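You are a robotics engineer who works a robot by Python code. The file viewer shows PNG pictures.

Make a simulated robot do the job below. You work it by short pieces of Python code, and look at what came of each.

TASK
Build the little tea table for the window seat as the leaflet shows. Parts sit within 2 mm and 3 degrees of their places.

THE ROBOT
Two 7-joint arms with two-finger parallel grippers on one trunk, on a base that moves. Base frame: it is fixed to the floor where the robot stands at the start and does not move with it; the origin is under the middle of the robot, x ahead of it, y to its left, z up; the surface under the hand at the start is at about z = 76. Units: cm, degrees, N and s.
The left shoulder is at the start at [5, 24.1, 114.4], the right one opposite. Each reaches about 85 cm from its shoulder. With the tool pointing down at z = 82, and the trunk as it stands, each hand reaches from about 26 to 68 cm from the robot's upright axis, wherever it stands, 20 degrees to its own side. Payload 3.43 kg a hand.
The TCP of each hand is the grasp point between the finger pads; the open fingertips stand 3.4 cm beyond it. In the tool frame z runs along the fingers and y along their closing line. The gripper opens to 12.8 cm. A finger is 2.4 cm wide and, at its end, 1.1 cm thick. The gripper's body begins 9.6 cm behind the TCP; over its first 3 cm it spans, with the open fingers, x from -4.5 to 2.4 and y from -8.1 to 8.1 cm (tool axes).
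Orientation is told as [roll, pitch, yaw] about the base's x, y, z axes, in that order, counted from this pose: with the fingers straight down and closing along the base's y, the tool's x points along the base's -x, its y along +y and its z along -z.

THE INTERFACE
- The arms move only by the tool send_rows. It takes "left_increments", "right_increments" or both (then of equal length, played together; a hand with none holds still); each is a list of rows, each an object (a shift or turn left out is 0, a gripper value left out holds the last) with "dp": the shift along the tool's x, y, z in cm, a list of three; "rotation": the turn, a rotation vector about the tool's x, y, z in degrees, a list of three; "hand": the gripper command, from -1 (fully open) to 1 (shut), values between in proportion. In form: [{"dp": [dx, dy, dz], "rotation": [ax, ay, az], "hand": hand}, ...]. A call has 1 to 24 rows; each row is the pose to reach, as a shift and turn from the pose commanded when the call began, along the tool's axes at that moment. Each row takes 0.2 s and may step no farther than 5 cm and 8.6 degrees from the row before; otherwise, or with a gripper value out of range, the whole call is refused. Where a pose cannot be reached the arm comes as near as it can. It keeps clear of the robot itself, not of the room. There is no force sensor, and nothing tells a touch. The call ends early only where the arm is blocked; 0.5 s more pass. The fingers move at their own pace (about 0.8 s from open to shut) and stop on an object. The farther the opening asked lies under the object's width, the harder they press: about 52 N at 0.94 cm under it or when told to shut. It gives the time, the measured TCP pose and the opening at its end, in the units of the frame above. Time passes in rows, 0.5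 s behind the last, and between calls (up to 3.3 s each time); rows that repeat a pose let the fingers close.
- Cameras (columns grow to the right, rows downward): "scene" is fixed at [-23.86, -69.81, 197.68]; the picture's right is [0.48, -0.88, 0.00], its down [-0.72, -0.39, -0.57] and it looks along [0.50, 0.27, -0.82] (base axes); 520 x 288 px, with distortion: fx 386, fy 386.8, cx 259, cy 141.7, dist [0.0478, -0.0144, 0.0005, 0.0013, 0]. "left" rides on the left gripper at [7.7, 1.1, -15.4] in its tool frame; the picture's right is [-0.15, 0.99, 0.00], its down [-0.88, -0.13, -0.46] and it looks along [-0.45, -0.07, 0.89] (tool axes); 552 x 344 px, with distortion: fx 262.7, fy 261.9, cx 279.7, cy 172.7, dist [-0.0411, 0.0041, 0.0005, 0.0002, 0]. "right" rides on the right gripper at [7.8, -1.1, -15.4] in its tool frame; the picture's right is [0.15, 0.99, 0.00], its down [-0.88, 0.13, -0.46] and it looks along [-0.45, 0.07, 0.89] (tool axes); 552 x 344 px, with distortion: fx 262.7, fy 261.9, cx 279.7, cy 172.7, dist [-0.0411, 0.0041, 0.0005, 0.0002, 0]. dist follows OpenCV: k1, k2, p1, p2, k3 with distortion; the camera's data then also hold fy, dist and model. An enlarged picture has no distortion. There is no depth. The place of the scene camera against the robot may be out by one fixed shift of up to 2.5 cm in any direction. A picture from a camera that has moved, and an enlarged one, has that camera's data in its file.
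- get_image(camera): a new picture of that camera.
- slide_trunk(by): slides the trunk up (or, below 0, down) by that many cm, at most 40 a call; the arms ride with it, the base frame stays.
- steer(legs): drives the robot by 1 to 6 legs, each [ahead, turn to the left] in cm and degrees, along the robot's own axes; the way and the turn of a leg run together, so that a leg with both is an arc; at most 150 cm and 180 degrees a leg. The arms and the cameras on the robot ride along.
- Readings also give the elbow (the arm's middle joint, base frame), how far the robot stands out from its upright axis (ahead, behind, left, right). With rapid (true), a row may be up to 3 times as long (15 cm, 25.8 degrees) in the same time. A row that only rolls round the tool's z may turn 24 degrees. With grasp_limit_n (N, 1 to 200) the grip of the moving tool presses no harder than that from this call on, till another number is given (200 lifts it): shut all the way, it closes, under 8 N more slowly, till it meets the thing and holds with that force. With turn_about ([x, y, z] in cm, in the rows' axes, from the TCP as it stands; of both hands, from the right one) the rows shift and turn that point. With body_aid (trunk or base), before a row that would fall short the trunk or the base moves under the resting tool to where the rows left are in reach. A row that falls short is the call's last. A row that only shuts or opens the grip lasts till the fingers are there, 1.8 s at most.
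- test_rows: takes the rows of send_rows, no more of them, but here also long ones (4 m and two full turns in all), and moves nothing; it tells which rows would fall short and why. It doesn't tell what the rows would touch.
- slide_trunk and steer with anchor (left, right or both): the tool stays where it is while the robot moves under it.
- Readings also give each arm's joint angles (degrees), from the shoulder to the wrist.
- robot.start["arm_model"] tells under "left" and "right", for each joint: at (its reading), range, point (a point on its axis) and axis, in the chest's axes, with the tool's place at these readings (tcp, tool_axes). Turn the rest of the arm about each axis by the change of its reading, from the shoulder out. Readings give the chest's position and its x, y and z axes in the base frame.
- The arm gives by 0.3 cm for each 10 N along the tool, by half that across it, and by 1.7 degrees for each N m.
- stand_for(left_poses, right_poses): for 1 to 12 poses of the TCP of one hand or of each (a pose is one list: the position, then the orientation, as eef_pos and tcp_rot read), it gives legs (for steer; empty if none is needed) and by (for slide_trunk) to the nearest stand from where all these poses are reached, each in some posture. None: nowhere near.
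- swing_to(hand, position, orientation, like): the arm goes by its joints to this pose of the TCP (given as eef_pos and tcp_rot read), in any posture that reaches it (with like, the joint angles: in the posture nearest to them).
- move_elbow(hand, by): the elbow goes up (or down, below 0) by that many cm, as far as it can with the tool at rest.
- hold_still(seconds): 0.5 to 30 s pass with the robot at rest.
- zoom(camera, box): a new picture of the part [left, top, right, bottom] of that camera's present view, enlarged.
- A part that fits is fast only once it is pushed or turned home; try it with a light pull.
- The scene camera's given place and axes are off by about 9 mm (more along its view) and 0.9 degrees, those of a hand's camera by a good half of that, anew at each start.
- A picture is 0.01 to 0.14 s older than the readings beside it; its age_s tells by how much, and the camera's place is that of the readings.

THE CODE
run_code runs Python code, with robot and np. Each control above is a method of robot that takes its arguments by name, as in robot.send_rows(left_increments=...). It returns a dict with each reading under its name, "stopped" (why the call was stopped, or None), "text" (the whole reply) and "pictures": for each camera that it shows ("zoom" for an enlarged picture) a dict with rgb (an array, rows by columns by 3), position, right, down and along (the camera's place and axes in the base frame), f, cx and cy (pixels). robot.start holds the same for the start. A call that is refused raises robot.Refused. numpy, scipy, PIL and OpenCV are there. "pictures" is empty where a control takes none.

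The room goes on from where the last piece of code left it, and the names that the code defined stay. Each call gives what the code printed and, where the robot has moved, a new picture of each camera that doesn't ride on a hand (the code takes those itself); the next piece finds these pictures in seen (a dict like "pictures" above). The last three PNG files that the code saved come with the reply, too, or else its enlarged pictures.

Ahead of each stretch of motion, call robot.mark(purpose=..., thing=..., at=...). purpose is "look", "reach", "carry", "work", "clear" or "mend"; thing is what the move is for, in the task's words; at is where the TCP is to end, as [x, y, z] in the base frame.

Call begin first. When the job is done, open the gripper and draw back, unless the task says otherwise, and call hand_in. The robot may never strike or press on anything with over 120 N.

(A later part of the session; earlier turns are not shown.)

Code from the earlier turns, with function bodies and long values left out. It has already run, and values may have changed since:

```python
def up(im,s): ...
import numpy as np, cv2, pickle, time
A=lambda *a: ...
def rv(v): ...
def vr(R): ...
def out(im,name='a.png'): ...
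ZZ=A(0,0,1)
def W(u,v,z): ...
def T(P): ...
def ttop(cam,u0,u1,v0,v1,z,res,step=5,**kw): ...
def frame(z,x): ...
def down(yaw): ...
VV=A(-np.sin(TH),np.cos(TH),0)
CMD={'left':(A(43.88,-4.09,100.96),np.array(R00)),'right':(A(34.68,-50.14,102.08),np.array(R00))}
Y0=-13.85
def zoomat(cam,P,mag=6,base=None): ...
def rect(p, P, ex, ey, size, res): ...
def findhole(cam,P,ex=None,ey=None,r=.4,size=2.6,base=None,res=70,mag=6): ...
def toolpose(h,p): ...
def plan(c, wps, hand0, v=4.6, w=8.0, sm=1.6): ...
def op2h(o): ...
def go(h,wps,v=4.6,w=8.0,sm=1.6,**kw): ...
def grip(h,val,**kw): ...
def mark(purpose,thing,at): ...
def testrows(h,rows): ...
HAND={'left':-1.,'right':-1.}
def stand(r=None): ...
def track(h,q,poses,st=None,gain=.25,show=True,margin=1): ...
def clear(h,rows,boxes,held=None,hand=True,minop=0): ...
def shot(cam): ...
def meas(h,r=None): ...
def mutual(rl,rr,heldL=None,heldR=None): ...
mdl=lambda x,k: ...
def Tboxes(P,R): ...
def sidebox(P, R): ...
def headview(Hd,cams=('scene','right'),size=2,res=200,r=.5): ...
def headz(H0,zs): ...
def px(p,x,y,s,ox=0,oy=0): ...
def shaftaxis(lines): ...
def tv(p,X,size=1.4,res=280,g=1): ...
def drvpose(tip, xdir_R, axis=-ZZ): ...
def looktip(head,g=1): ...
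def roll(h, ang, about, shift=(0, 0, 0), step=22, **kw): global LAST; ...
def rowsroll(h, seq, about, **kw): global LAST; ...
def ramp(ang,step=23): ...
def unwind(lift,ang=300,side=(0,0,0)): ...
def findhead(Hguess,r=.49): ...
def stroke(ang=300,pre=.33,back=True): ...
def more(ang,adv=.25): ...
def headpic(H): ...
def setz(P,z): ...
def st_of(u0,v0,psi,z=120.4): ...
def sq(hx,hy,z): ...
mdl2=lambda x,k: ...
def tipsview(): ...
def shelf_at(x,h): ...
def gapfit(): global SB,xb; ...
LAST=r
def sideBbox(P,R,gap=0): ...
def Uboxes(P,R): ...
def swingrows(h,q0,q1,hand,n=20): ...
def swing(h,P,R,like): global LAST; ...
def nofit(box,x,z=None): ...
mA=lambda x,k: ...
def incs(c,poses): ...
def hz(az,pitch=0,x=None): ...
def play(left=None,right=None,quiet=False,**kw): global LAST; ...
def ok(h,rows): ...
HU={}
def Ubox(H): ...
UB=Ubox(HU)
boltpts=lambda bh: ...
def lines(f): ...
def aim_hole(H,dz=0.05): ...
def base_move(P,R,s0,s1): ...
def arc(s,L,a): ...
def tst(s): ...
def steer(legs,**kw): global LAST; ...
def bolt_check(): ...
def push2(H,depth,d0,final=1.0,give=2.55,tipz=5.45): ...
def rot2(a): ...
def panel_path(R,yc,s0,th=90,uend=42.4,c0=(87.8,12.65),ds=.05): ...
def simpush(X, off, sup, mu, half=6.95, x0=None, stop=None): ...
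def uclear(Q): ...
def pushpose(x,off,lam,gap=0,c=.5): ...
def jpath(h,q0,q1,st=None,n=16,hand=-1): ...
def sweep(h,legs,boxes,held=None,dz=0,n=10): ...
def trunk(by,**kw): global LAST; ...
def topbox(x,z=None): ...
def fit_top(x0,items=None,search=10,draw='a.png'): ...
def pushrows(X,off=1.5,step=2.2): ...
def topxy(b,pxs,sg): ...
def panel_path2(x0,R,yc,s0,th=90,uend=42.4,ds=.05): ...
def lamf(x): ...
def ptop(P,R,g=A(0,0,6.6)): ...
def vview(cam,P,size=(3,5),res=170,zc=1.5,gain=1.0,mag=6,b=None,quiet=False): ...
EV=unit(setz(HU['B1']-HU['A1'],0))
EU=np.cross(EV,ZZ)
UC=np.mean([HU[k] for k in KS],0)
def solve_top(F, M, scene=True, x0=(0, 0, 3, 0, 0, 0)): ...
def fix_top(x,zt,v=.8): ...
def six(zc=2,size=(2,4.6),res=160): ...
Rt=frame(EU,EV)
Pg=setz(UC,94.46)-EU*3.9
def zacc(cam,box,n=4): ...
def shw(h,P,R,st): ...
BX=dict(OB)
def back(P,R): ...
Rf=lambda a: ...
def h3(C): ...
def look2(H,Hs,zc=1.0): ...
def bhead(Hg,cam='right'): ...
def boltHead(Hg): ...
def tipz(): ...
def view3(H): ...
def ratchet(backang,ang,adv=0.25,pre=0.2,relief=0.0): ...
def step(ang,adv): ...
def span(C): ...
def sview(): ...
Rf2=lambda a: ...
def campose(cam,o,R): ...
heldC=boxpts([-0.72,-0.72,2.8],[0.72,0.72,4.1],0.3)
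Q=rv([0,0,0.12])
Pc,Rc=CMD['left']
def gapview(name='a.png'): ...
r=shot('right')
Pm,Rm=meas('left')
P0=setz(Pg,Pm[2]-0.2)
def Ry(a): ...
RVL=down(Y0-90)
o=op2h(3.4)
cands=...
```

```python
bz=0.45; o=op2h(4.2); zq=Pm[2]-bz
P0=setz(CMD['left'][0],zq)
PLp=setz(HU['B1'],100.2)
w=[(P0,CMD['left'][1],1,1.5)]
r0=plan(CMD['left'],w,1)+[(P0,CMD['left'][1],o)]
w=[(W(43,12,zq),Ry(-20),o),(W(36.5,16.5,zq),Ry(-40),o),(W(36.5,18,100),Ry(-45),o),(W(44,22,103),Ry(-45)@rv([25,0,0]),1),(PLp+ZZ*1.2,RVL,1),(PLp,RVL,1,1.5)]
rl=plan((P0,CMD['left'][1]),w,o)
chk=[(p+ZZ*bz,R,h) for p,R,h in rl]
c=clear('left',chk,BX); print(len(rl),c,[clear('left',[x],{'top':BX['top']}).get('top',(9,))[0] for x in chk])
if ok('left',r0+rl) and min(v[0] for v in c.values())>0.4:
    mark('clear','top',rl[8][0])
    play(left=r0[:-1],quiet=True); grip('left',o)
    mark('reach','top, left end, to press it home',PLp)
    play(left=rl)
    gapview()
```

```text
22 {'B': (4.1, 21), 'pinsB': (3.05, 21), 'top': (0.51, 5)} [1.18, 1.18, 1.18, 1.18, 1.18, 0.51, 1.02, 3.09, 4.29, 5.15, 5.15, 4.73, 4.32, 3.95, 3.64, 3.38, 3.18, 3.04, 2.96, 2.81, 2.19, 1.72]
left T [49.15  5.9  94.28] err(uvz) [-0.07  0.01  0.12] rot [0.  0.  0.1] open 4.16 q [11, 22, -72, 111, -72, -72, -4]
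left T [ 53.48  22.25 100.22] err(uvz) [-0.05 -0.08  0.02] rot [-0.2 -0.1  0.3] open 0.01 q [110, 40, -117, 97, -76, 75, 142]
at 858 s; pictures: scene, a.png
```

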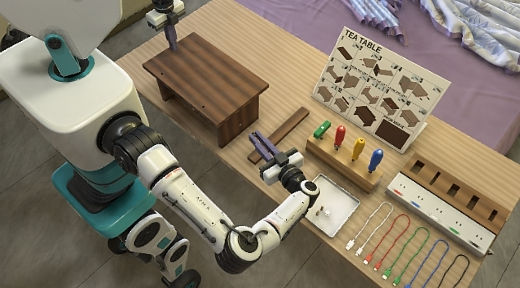

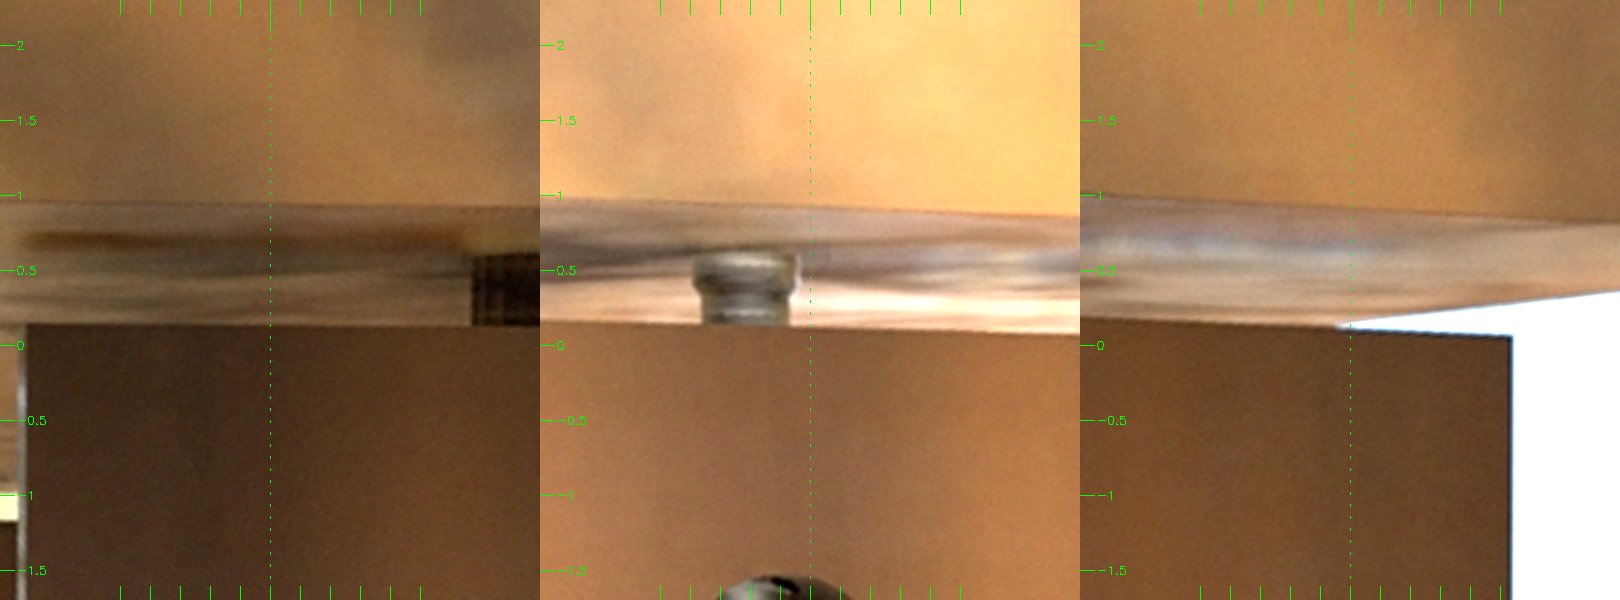

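```python
def press(h,P,R,zs,v=0.55):
    go(h,[(setz(P,zs[0]),R,1,1.0)]+[(setz(P,z),R,1,v) for z in zs[1:]],quiet=True)
    Pm,Rm=meas(h); print('cmd',zs[-1],'z',round(Pm[2],2),'give',round(Pm[2]-zs[-1],2),'lat',np.round(T(Pm-P)[:2],2),'rot',np.round(vr(Rm@R.T),1)); return Pm[2]
mark('work','top, pressed home',setz(PLp,98.38))
press('left',PLp,RVL,[99.1,96.2])
gapview()
b,_=vview('scene',setz(UC-EU*12.5+EV*20,94.95),size=(4,6),res=110,zc=-0.5,gain=1.6); out(b,'b.png')
```

```text
cmd 96.2 z 98.42 give 2.22 lat [-0.06  0.02] rot [-0.3 -0.4  0.2]
scene right of picture = [ 0.9  -0.44  0.  ] elev 42.3
at 860 s; pictures: scene, a.png, b.png
```

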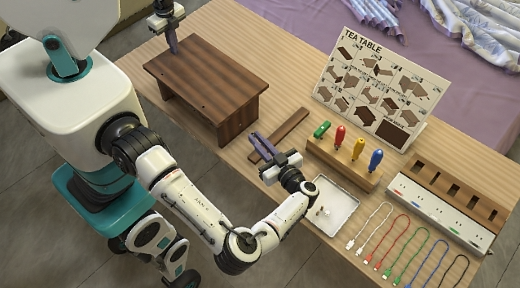

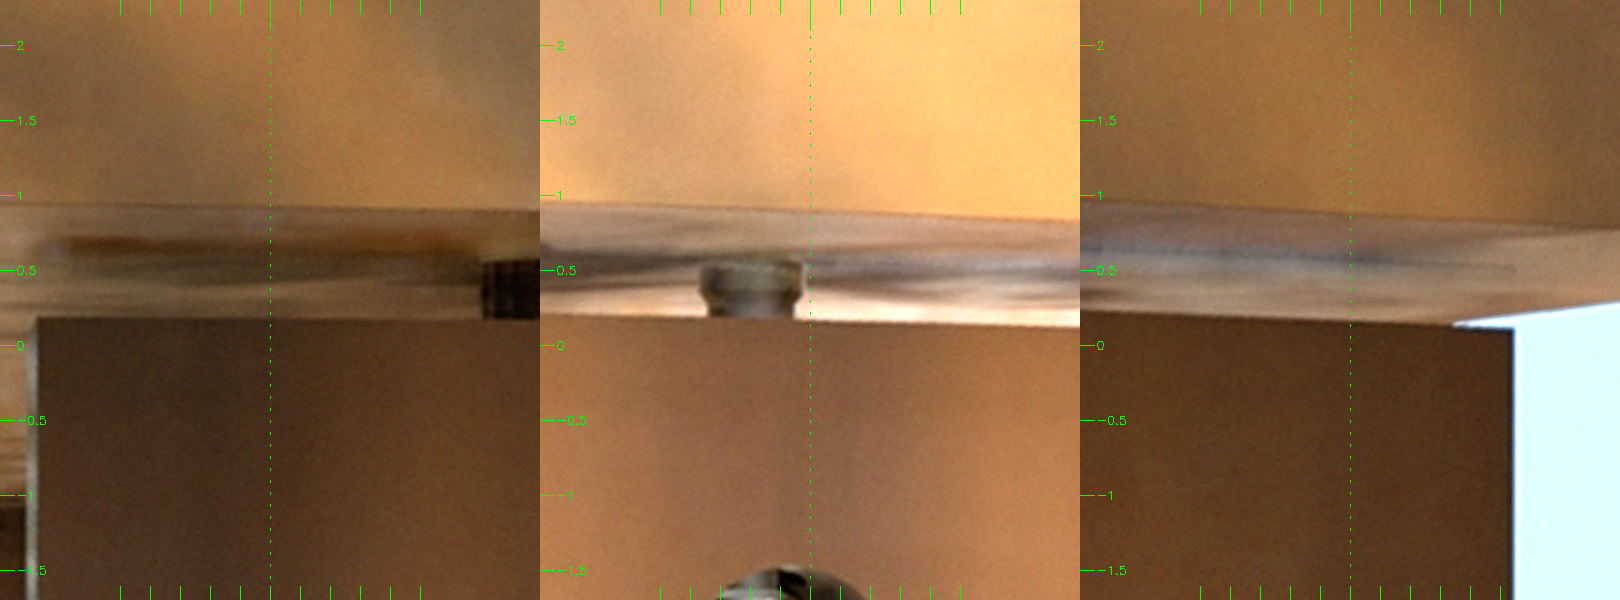

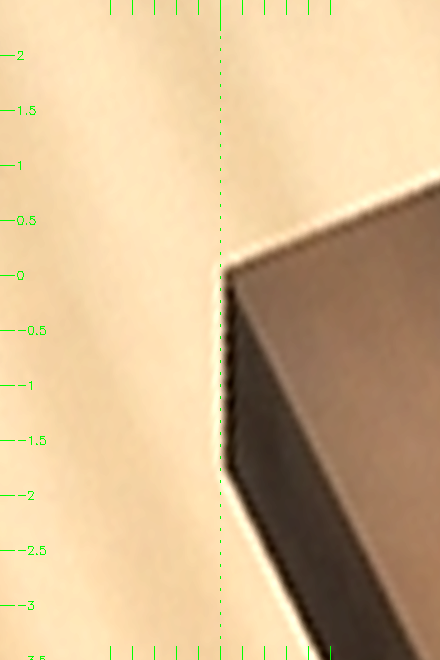

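```python
PRp=setz(HU['A1'],99.9)
RVL2=down(Y0-125)
rl=plan(CMD['left'],[(setz(PLp,98.6),RVL,1,1.3),(setz(PLp,100.3)-VV*1.5,RVL,1,3),(PRp+ZZ*0.5+VV*2,RVL2,1),(PRp,RVL2,1,2)],1)
res=track('left',LAST['left_joint angles'],[rl[-1][:2]],stand())
print(mutual(rl,[CMD['right']+(1,)]))
if ok('left',rl):
    mark('work','top, pressed home',setz(PRp,98.38))
    play(left=rl)
    press('left',PRp,RVL2,[99.0,96.1])
    gapview()
    r=shot('right'); out(up(r['rgb'],2),'b.png')
```

```text
[ 53 -11 100] [  99  -14 -104   55  -74   82  122] elb [34 15  4] 
(np.float64(15.4), 11)
left T [ 52.61 -10.71 100.15] err(uvz) [-0.13  0.01  0.25] rot [-0.   0.1 -0.1] open 0.01 q [100, -14, -106, 56, -72, 81, 122]
cmd 96.1 z 98.36 give 2.26 lat [-0.03 -0.04] rot [-0.3 -0.2  0.1]
at 865 s; pictures: scene, a.png, b.png
```

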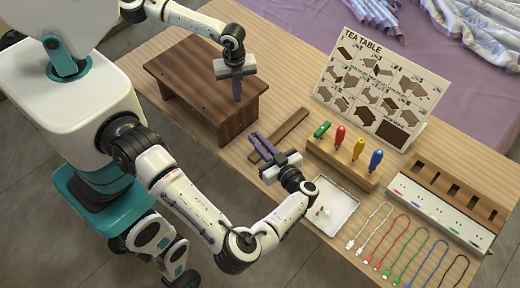

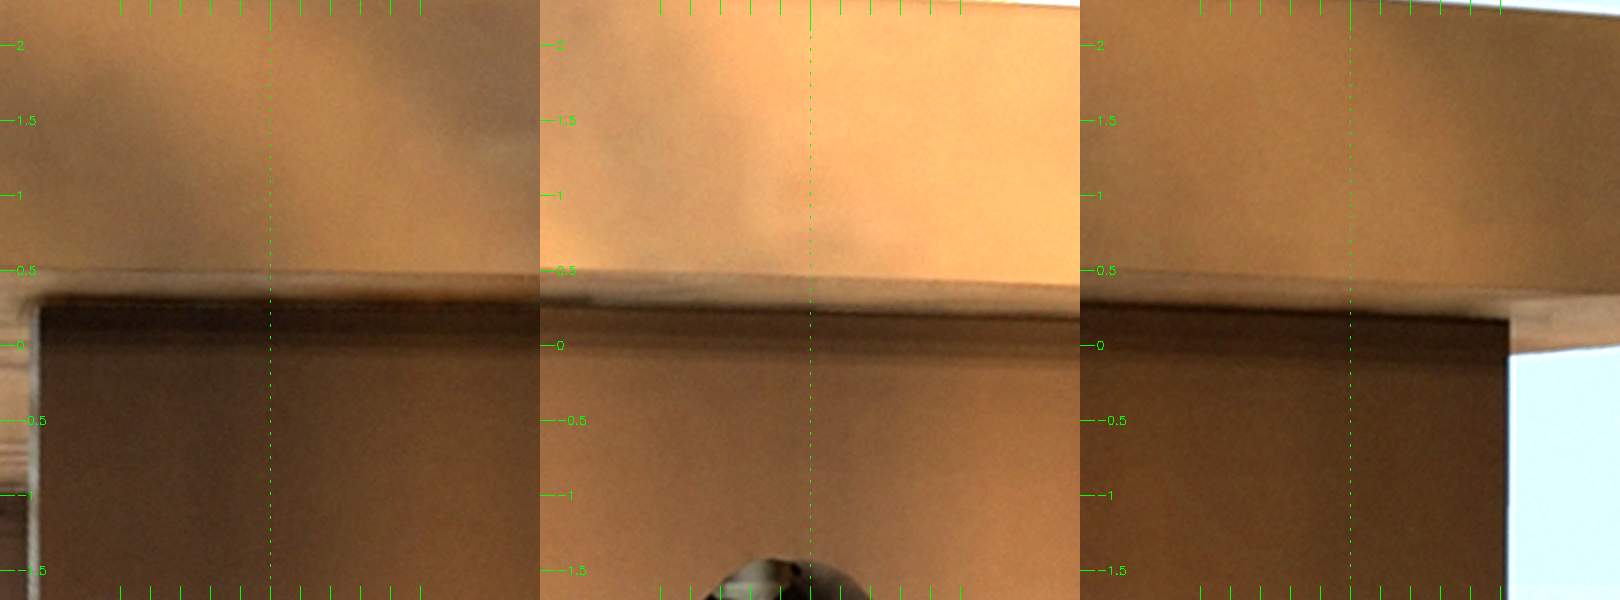

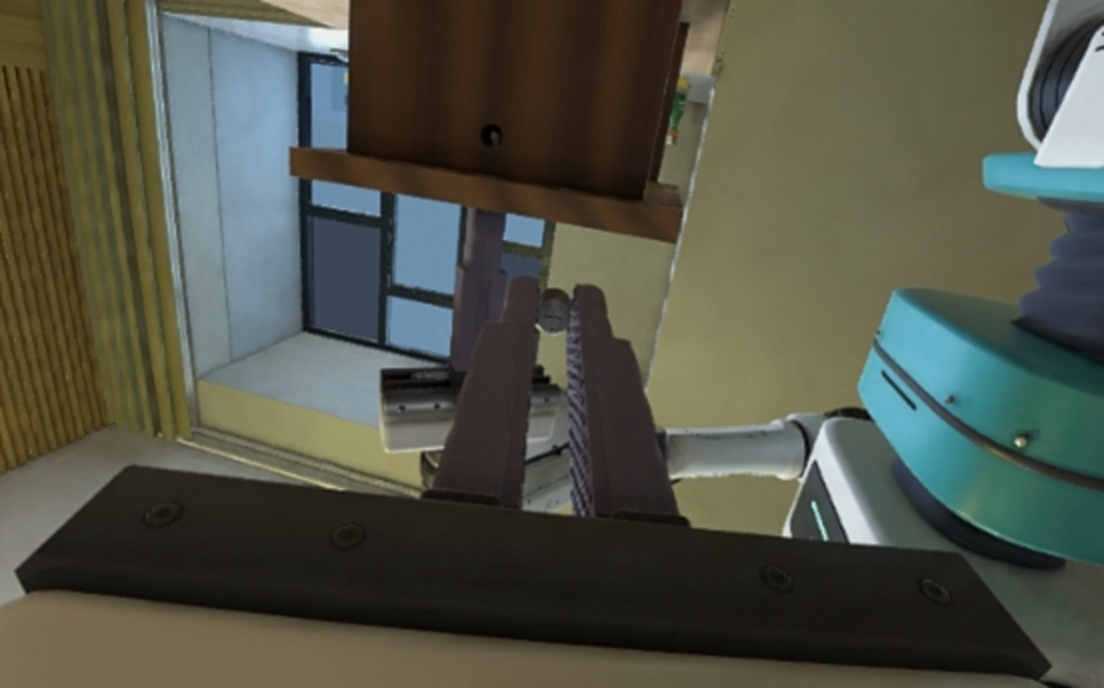

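```python
c,R,hf=UB['B']; Q=setz(c-EU*9.96-EV*0.9,93.15)
a,_=vview('right',Q,size=(4,4),res=160,zc=0,gain=2.5)
CHA=HU['A1']-EV*0.9-ZZ*2.43
p=zoomat('right',CHA); b,f=rect(p,CHA,EU,-ZZ,4,160)
out(np.hstack([a,np.clip(b*2.2,0,255).astype(np.uint8)]),'a.png')
h=findhole('right',CHA,ex=EU,ey=-ZZ,r=.74,size=3.4); print(T(h['P']),T(CHA),h['r'],h['e'])
h=findhole('scene',CHA,ex=EU,ey=-ZZ,r=.74,size=3.4); print(T(h['P']),h['r'],h['e'])
p=zoomat('right',CMD['right'][0]+CMD['right'][1][:,2]*3); out(up(p['rgb'],2),'b.png')
```

```text
right right of picture = [ 1.   -0.05  0.  ] elev -2.0
[ 52.575 -11.613  91.011] [ 52.724 -11.617  90.72 ] 0.7298089687620664 0.2112662671350094
[ 53.177 -11.628  89.981] 0.7423708506540356 1.0762848892505232
at 865 s; pictures: a.png, b.png
```

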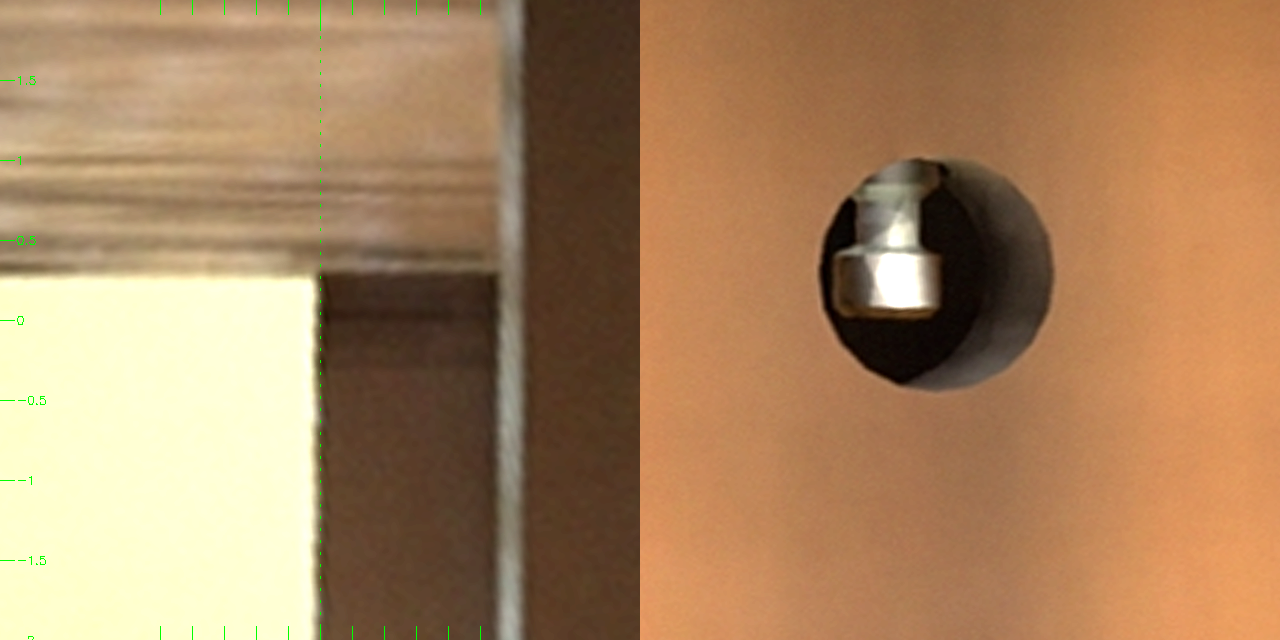

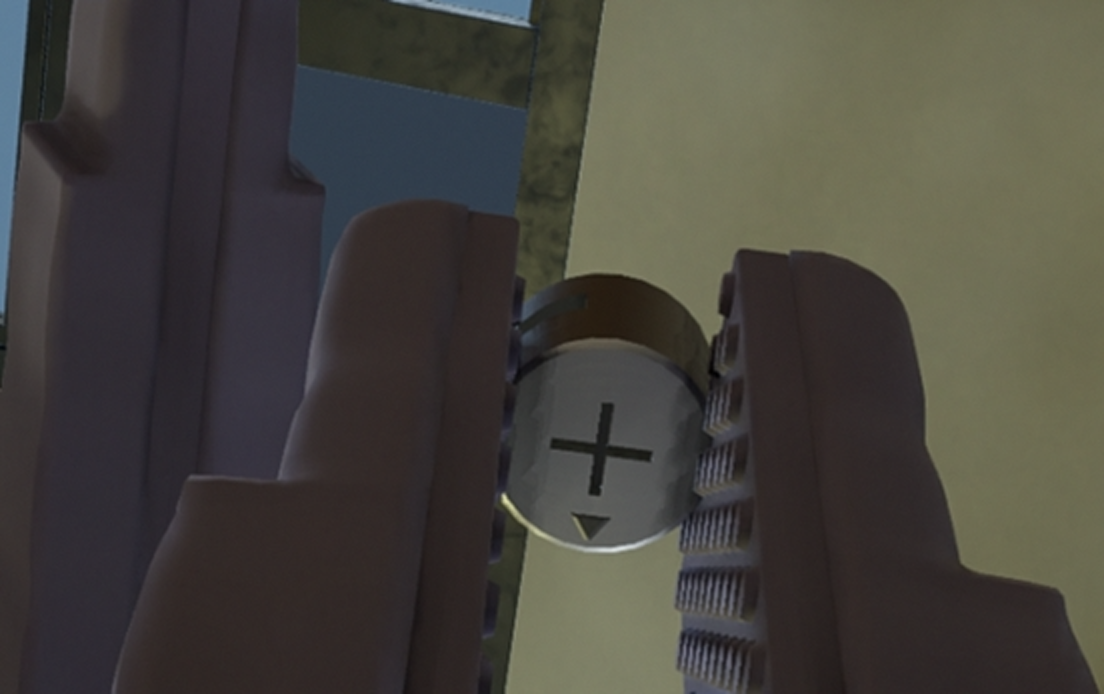

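```python
def camface(h,zf):
    Pm,Rm=toolpose(h,shot(h)); Q=Pm+Rm[:,2]*zf
    p=zoomat(h,Q); Pm,Rm=toolpose(h,p); Q=Pm+Rm[:,2]*zf
    im,f=rect(p,Q,Rm[:,1],-Rm[:,0],2.4,200)
    return im,f,Pm,Rm
im,f,Pm,Rm=camface('right',2.85)
g=im.astype(np.float32).sum(2); g0=np.median(g[180:300,180:300])
m=(g<g0*0.72).astype(np.uint8); m[:150]=0; m[330:]=0; m[:,:150]=0; m[:,330:]=0
ys,xs=np.nonzero(m); cc=((xs.min()+xs.max())/2,(ys.min()+ys.max())/2); print(cc,xs.min(),xs.max(),ys.min(),ys.max())
CT=Rm.T@(f(*cc)-Pm); print('cam centre in tool',np.round(CT,2))
im=np.clip(im*2.0,0,255).astype(np.uint8); cv2.circle(im,(int(cc[0]),int(cc[1])),144,(0,255,0),1); out(im,'b.png')
RH=hz(88.65)
Ppre=CHA-EV*(4.1+3.0)-RH@A([CT[0],CT[1],0])-ZZ*0.2
rr=plan(CMD['right'],[(Ppre-EV*1.5,RH,1,3.5),(Ppre,RH,1,1.5)],1)
rl=plan(CMD['left'],[(setz(PRp,97.3),RVL2,1,0.5)],1)
BX['top']=(setz(UC,94.05),A([EV,-EU,ZZ]).T,A([20,12.52,0.9]))
c=clear('right',rr,BX,heldC); print(len(rr),c)
if ok('right',rr) and min(v[0] for v in c.values())>1.0 and abs(CT[0])<0.4 and abs(CT[1])<0.3:
    mark('carry','cam lock, into the right side',Ppre)
    play(left=rl,right=rr)
    h=findhole('right',CHA,ex=EU,ey=-ZZ,r=.74,size=3.4); print(T(h['P']),T(CHA),h['r'],h['e'])
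    Pm,Rm=toolpose('right',h['p']); print('hole in tool',np.round(Rm.T@(h['P']-Pm),2))
    out(np.hstack([up(np.clip(h['im']*2.0,0,255).astype(np.uint8),2)]),'a.png')
    p=zoomat('scene',CHA-EV*2,6); out(up(p['rgb'],2),'c.png')
```

```text
(np.float64(229.0), np.float64(232.0)) 150 308 150 314
cam centre in tool [ 0.04 -0.05  2.85]
7 {'A': (2.96, 6), 'pinsA': (3.75, 6), 'table': (4.28, 5), 'rack': (5.44, 6), 'drivers': (7.41, 4), 'Tkey': (2.43, 6), 'tray': (5.72, 3), 'top': (1.79, 6)}
left T [ 52.63 -10.77  98.45] err(uvz) [-0.12 -0.06  1.15] rot [-0.1 -0.   0.1] open 0.01 q [98, -15, -107, 55, -72, 79, 122]
right T [ 52.5  -18.58  90.73] err(uvz) [0.   0.13 0.17] rot [ 0.1 -0.1  0. ] open 1.24 q [28, 35, -30, 53, 136, -90, -108]
[ 51.787 -11.595  91.076] [ 52.724 -11.617  90.72 ] 0.6943746484004697 1.1416597197624192
hole in tool [-0.31  0.81  6.77]
at 867 s; pictures: scene, b.png, a.png, c.png
```

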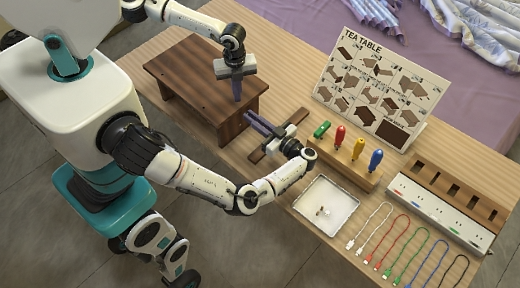

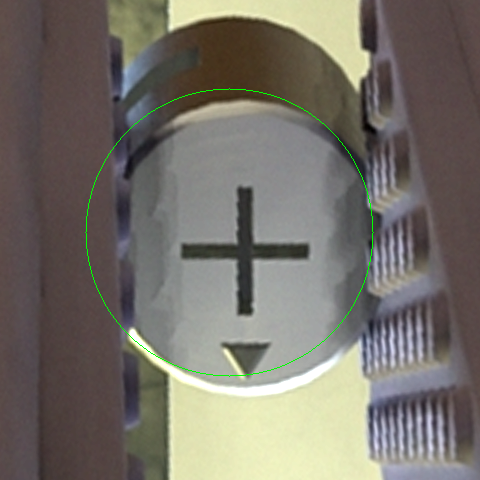

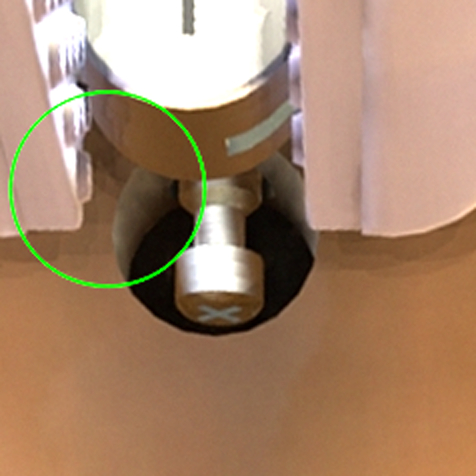

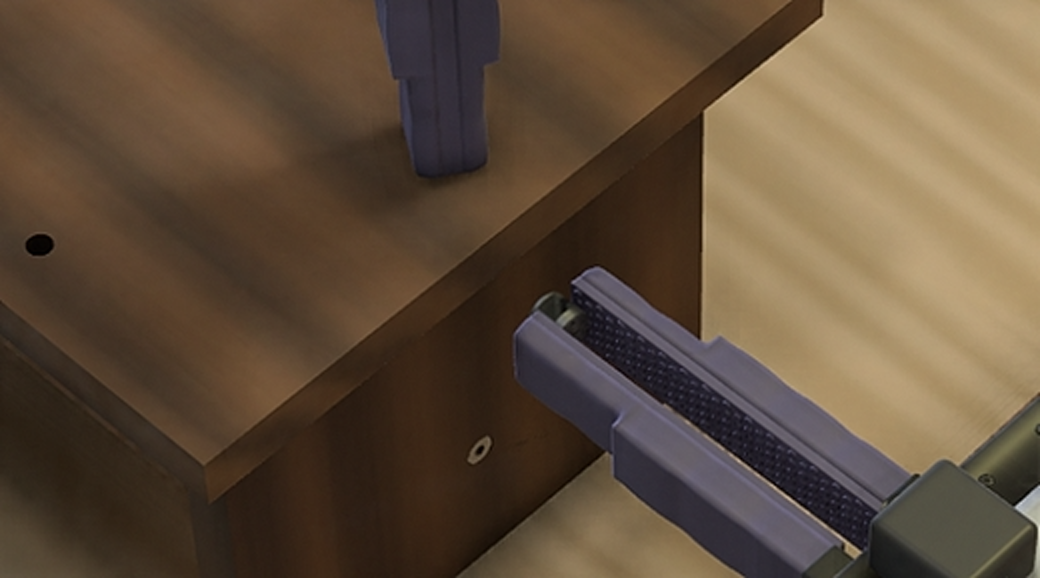

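```python
HA=CHA-EU*0.157+ZZ*0.035
CT=A([-0.055,0.025,4.1])
d=Rm.T@(HA-Pm); print(np.round(d,2))
Pc=CMD['right'][0]
mv=HA-EV*0.3-(Pm+Rm@CT); print(np.round(T(mv),2))
go('right',[(Pc+mv-EV*0.6,RH,1,1.2),(Pc+mv,RH,1,0.5)])
def camview(h,H,ex,name='a.png',gain=2.0):
    p=zoomat(h,H); im,f=rect(p,H,ex,-ZZ,3.4,200); im=np.clip(im*gain,0,255).astype(np.uint8)
    cv2.circle(im,(340,340),146,(0,255,0),1); out(im,name)
    Pm,Rm=toolpose(h,p); print('target in tool',np.round(Rm.T@(H-Pm),2)); return Pm,Rm
Pm,Rm=camview('right',HA,EU)
```

```text
[0.01 0.03 6.77]
[ 0.04  2.37 -0.06]
right T [ 52.43 -16.35  90.76] err(uvz) [-0.11 -0.01  0.26] rot [ 0.1 -0.1  0.1] open 1.24 q [27, 34, -30, 57, 135, -87, -107]
target in tool [0.13 0.01 4.67]
at 869 s; pictures: scene, a.png
```

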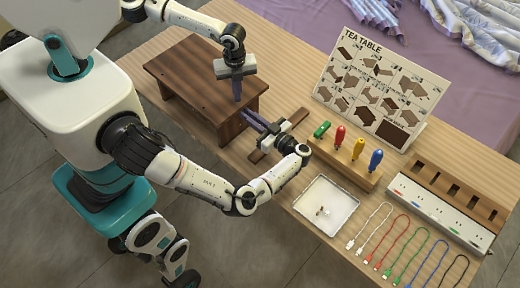

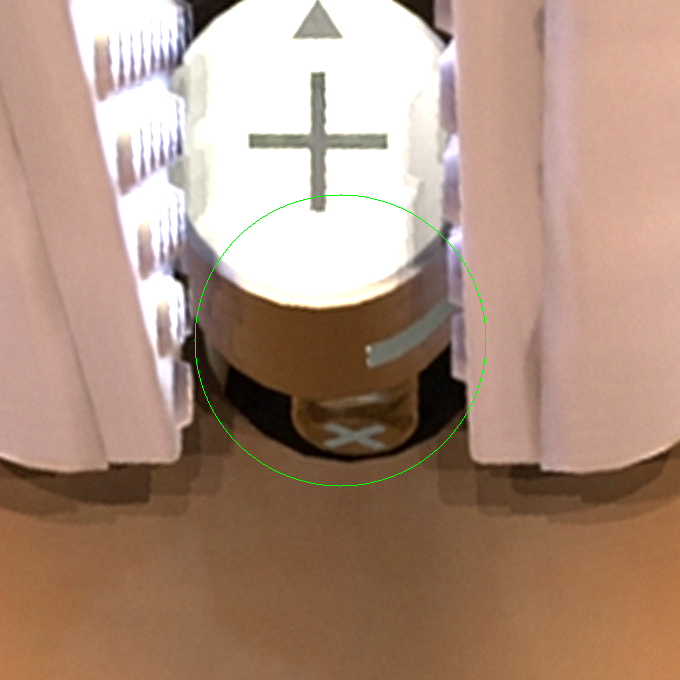

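```python
Pc=CMD['right'][0]; lat=EU*0.05-ZZ*0.08
mark('work','cam lock, into the right side',Pc+EV*1.2)
go('right',[(Pc+lat+EV*0.3,RH,1,0.4),(Pc+lat+EV*1.2,RH,1,0.35)])
HA=HA+ZZ*0.1+EU*0.04
Pm,Rm=camview('right',HA,EU)
```

```text
right T [ 52.36 -15.29  90.66] err(uvz) [-0.26 -0.15  0.24] rot [ 0.2 -0.1 -0. ] open 1.24 q [26, 33, -30, 58, 134, -86, -106]
target in tool [-0.1   0.06  3.52]
at 870 s; pictures: scene, a.png
```

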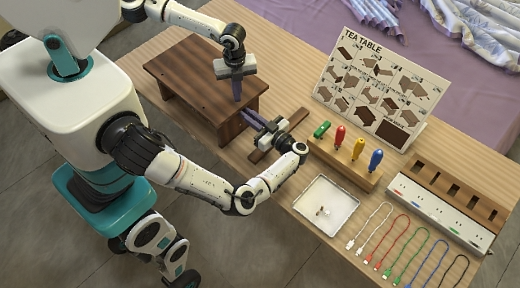

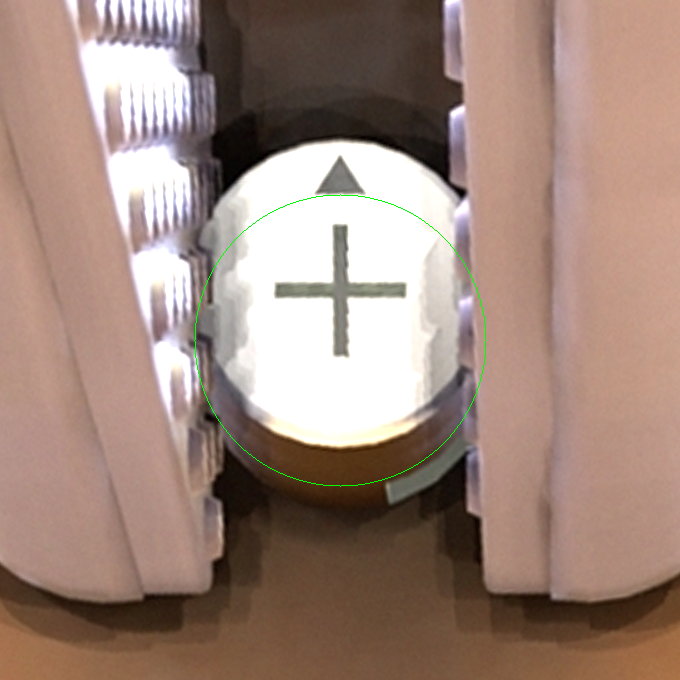

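```python
Pc=CMD['right'][0]
go('right',[(Pc+EV*0.45,RH,1,0.3)])
Pm,Rm=camview('right',HA,EU)
```

```text
right T [ 52.36 -15.24  90.67] err(uvz) [-0.27 -0.54  0.25] rot [ 0.2 -0.2 -0.1] open 1.24 q [26, 33, -30, 58, 134, -85, -106]
target in tool [-0.11  0.05  3.46]
at 871 s; pictures: scene, a.png
```

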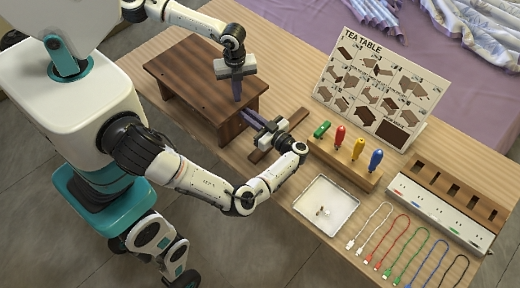

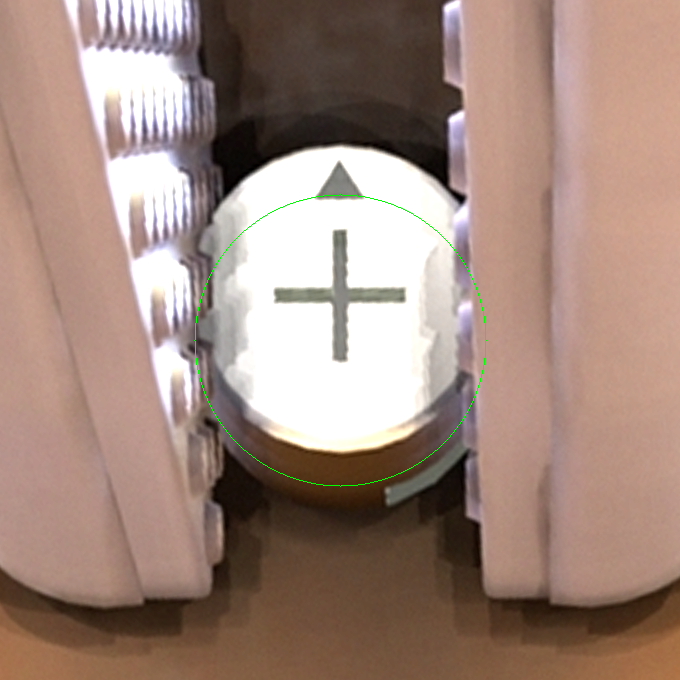

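```python
Pc=CMD['right'][0]
rl=plan(CMD['left'],[(setz(PRp,96.7),RVL2,1,0.5)],1)
rr=[CMD['right']+(1,)]*2+plan(CMD['right'],[(Pc+EV*0.75,RH,1,0.25)],1)
play(left=rl,right=rr)
Pm,Rm=camview('right',HA,EU)
```

```text
left T [ 52.64 -10.76  98.45] err(uvz) [-0.11 -0.05  1.75] rot [ 0.  -0.1  0. ] open 0.01 q [98, -14, -107, 55, -73, 79, 122]
right T [ 52.36 -15.12  90.77] err(uvz) [-0.29 -1.17  0.35] rot [ 0.1 -0.1 -0.3] open 1.24 q [26, 33, -29, 58, 134, -85, -106]
target in tool [-0.12  0.01  3.35]
at 872 s; pictures: scene, a.png
```

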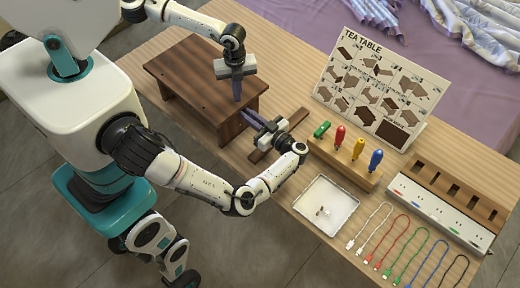

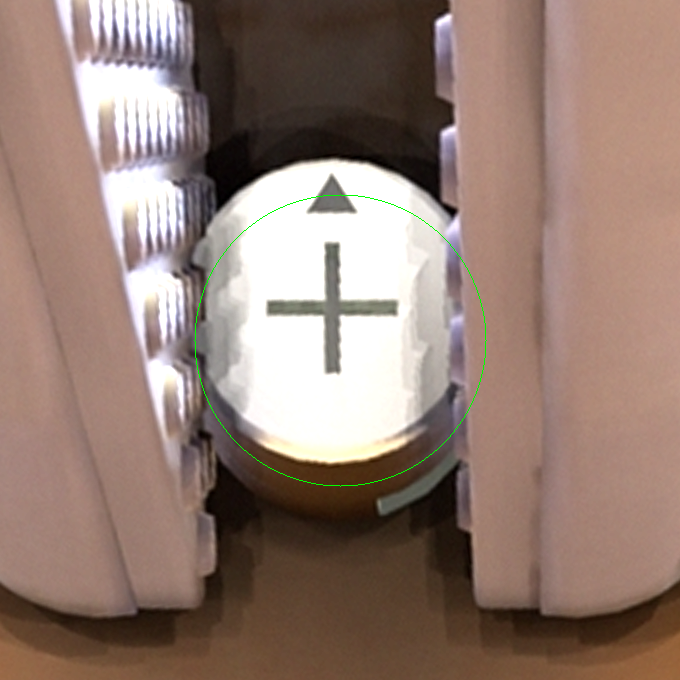

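```python
Pc=CMD['right'][0]
go('right',[(Pc-EV*1.12,RH,1,0.6)],quiet=True)
grip('right',op2h(2.1))
Pc=CMD['right'][0]
go('right',[(Pc-EV*1.3,RH,None,1.0)])
Pm,Rm=camview('right',HA,EU)
```

```text
right T [ 52.36 -15.15  90.65] err(uvz) [-0.27 -0.08  0.23] rot [ 0.1 -0.3 -0.2] open 2.14 q [26, 33, -29, 58, 134, -85, -106]
right T [ 52.28 -16.24  90.59] err(uvz) [-0.32  0.13  0.17] rot [ 0.2 -0.4 -0.1] open 2.14 q [26, 34, -29, 56, 134, -87, -107]
target in tool [-0.22 -0.17  4.54]
at 875 s; pictures: scene, a.png
```

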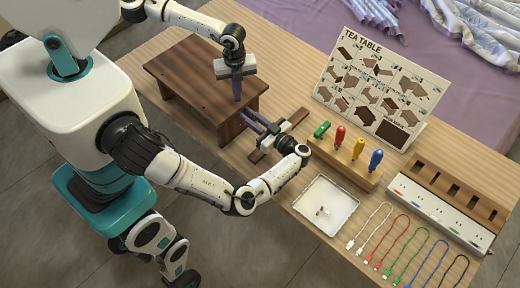

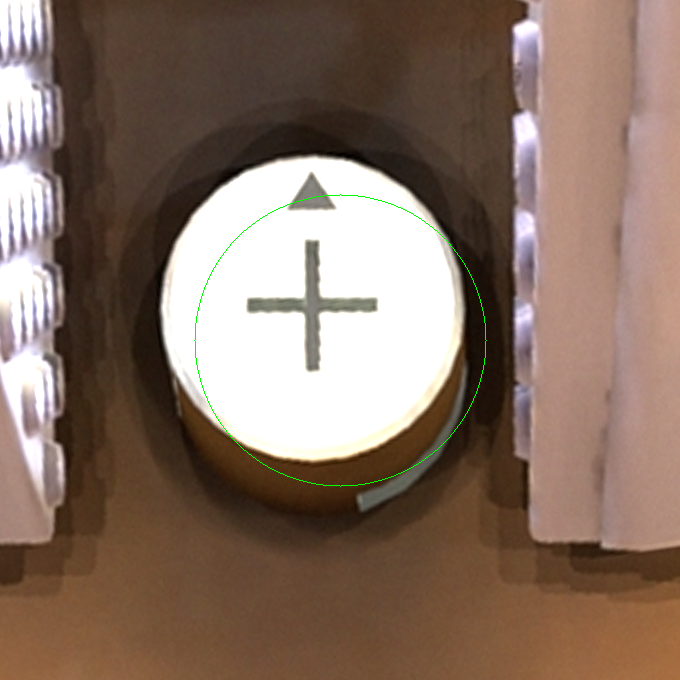

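```python
grip('right',op2h(0.5),quiet=True)
Pc=CMD['right'][0]
go('right',[(Pc+EV*0.5+ZZ*0.05,RH,None,0.5),(Pc+EV*1.75+ZZ*0.05,RH,None,0.35)])
Pm,Rm=camview('right',HA,EU)
```

```text
right T [ 52.57 -15.22  90.66] err(uvz) [-0.06 -0.6   0.19] rot [-0.2 -0.   0. ] open 0.47 q [27, 34, -30, 58, 134, -85, -106]
target in tool [-0.06  0.13  3.49]
at 878 s; pictures: scene, a.png
```

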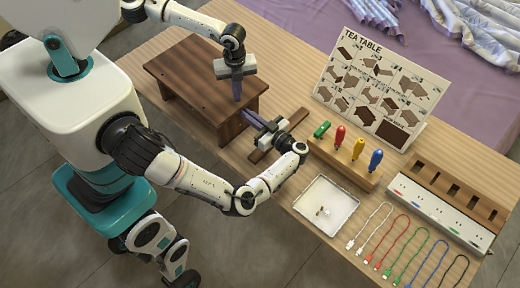

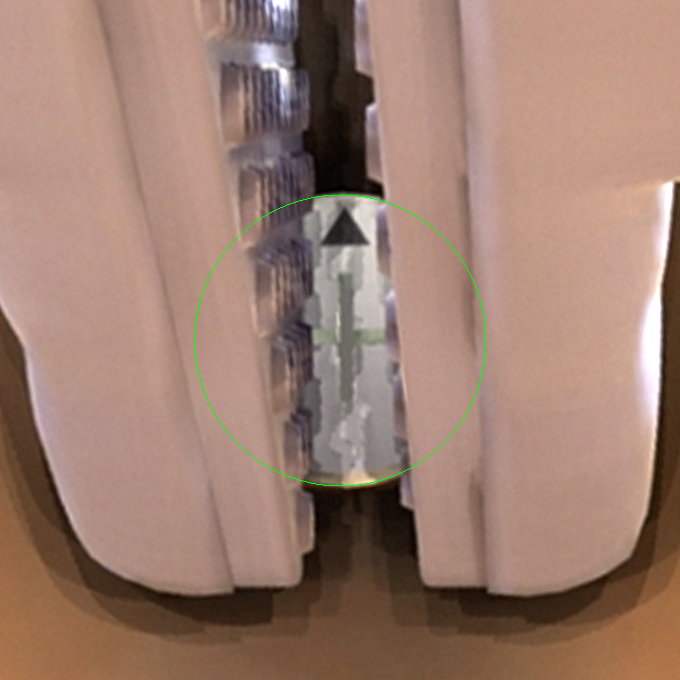

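```python
Pc=CMD['right'][0]
go('right',[(Pc+EV*0.65,RH,None,0.4)])
Pm,Rm=camview('right',HA,EU,'b.png')
```

```text
right T [ 52.57 -15.2   90.67] err(uvz) [-0.08 -1.23  0.2 ] rot [-0.2 -0.  -0.3] open 0.47 q [26, 34, -30, 58, 134, -84, -106]
target in tool [-0.01  0.23  3.55]
at 878 s; pictures: scene, b.png
```

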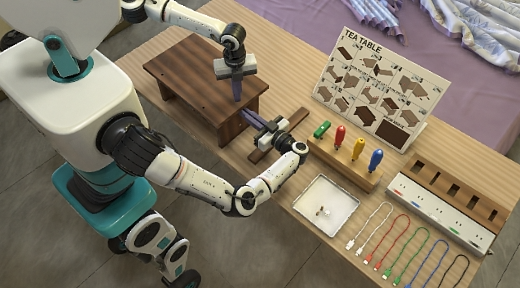

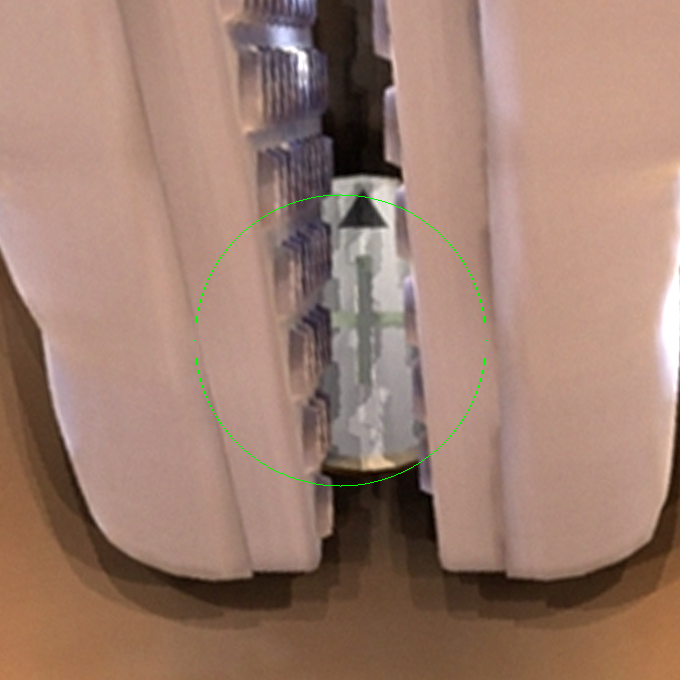

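```python
Pc=CMD['right'][0]
C1=W(47.62,-56.08,77.4)
RV=frame(-ZZ,-VV)
rr1=plan(CMD['right'],[(Pc-EV*1.3,RH,None,1.0),(Pc-EV*6,RH,op2h(2.4),3)],HAND['right'])
mark('clear','cam lock',rr1[-1][0])
play(right=rr1,quiet=True)
Pm,Rm=camview('right',HA,EU,'a.png',gain=1.3)
Ph=setz(C1,83.0)
rr=plan(CMD['right'],[(W(51,-27,92),hz(88,25)),(W(49,-42,91),hz(89,65)),(setz(C1,86),RV),(Ph,RV,op2h(2.4),2.5)],HAND['right'])
PLw=W(52,20,103.5); RLV=frame(-ZZ,VV)
rl=plan(CMD['left'],[(setz(PRp,98.6),RVL2,1,1.0),(setz(PRp,101.5)+VV*1,RVL2,1,3),(PLw,RLV,op2h(2.4),3.5)],1)
c=clear('right',rr,BX); print(len(rr),len(rl),c)
res=track('right',LAST['right_joint angles'],[r[:2] for r in rr[3::4]]+[rr[-1][:2]],stand())
if ok('right',rr) and ok('left',rl) and min(v[0] for v in c.values())>1.0:
    mark('reach','second cam lock in the tray',Ph)
    play(left=rl,right=rr)
    out(ttop('right',44.5,50.5,-59,-53,77.5,130,step=1),'b.png')
```

```text
target in tool [-0.06  0.02  8.16]
14 13 {'A': (5.63, 0), 'pinsA': (6.07, 0), 'table': (3.62, 13), 'rack': (6.12, 0), 'drivers': (6.06, 2), 'Tkey': (2.57, 0), 'tray': (2.37, 13), 'top': (3.42, 0)}
[ 51 -28  92] [ 28  53 -29  70 123 -85 -95] elb [ 16 -48 -16] 
[ 49 -40  91] [ 34  66 -35  77 102 -87 -89] elb [ 14 -52 -10] 
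[ 48 -55  86] [ 37  70 -43  71  78 -81 -95] elb [ 13 -53  -9] 
[ 48 -56  83] [ 36  68 -44  68  76 -78 -96] elb [ 14 -52 -10] 
left T [ 51.93  19.86 103.72] err(uvz) [-0.07 -0.14  0.22] rot [-0.3  0.1  0.2] open 2.4 q [114, 38, -115, 100, -73, 78, 146]
right T [ 47.69 -56.13  83.09] err(uvz) [ 0.07 -0.05  0.09] rot [ 0.  -0.2  0. ] open 2.4 q [35, 68, -44, 68, 76, -78, -96]
at 884 s; pictures: scene, a.png, b.png
```

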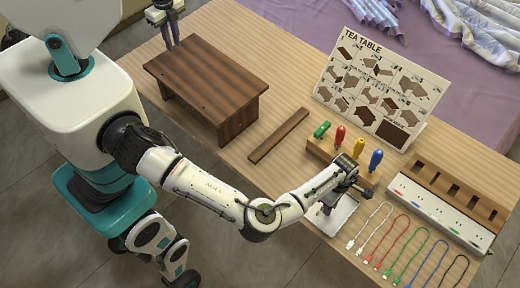

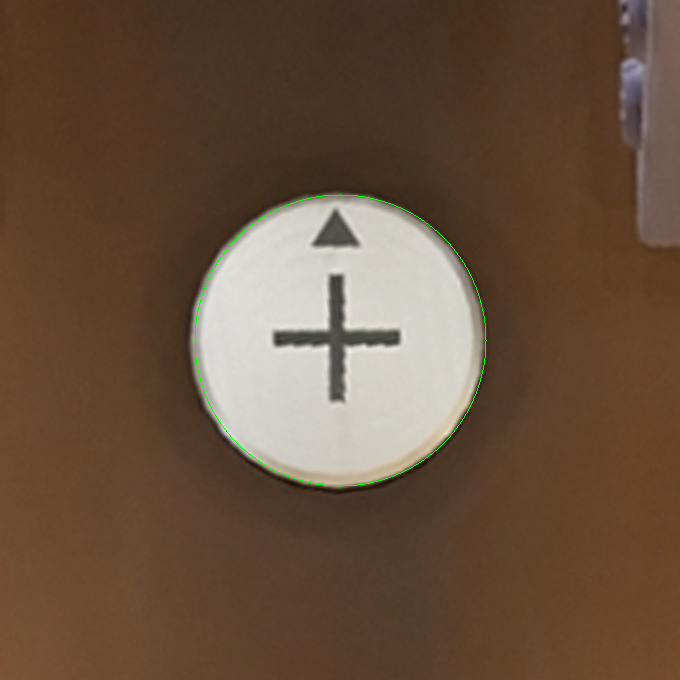

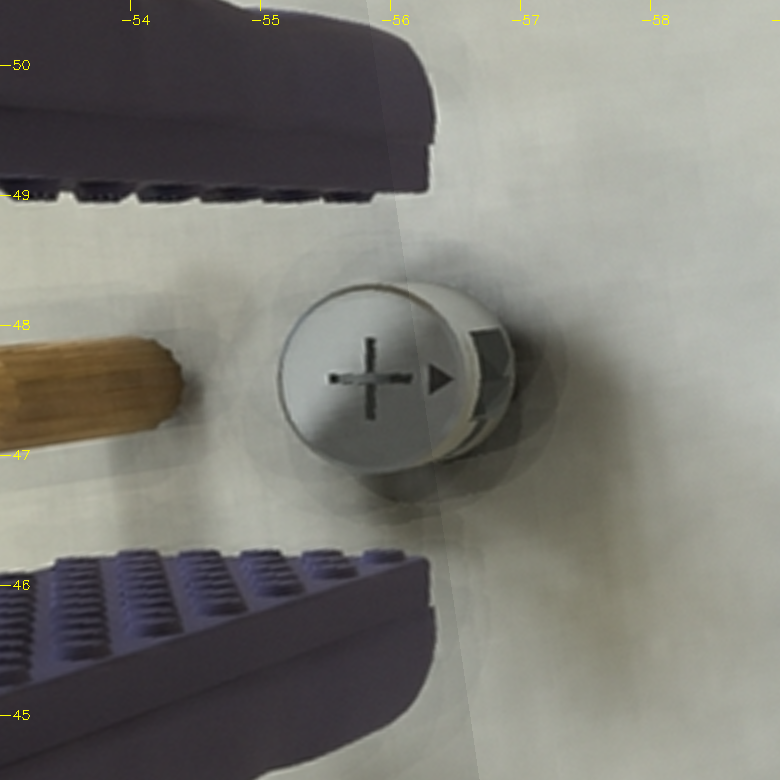

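```python
e=meas('right')[0]-CMD['right'][0]
Pk=W(47.58,-55.9,80.15)-e
go('right',[(Pk+ZZ*0.8,RV,op2h(2.2),1.6),(Pk,RV,op2h(2.1),0.7)],quiet=True)
r=grip('right',1)
zpick=meas('right')[0][2]
if 1.1<r['right_opening']<1.5:
    CR=W(49,6,94.95)
    Pd=setz(CR,zpick-76.15+94.95)
    rr=plan(CMD['right'],[(Pk+ZZ*4,RV,1,2.5),(W(48,-42,97),RV),(W(48.5,-20,102.5),RV),(Pd+ZZ*2.5-VV*3,RV),(Pd+ZZ*0.6,RV,1,2)],1)
    c=clear('right',rr[1:],BX,heldC); m=mutual([CMD['left']+(0.6,)],rr); print(len(rr),c,m)
    if ok('right',rr) and min(v[0] for v in c.values())>0.4 and m[0]>2.5:
        mark('carry','second cam lock, handed over by way of the top',Pd)
        play(right=rr)
        p=zoomat('scene',CR,6); out(up(p['rgb'],2),'a.png')
        r=shot('left'); out(up(r['rgb'],2),'b.png')
```

```text
right T [ 47.56 -55.77  80.17] err(uvz) [0.08 0.18 0.14] rot [ 0.1 -0.2  0.1] open 1.25 q [33, 66, -44, 66, 75, -74, -97]
19 {'A': (4.78, 12), 'pinsA': (3.77, 12), 'table': (3.01, 0), 'tray': (1.76, 0), 'top': (0.5, 17)} (np.float64(5.0), 18)
right T [48.83  5.96 99.6 ] err(uvz) [-0.17 -0.04  0.05] rot [ 0.  -0.2  0.1] open 1.25 q [82, 4, -80, 84, 81, -98, -11]
at 890 s; pictures: scene, a.png, b.png
```

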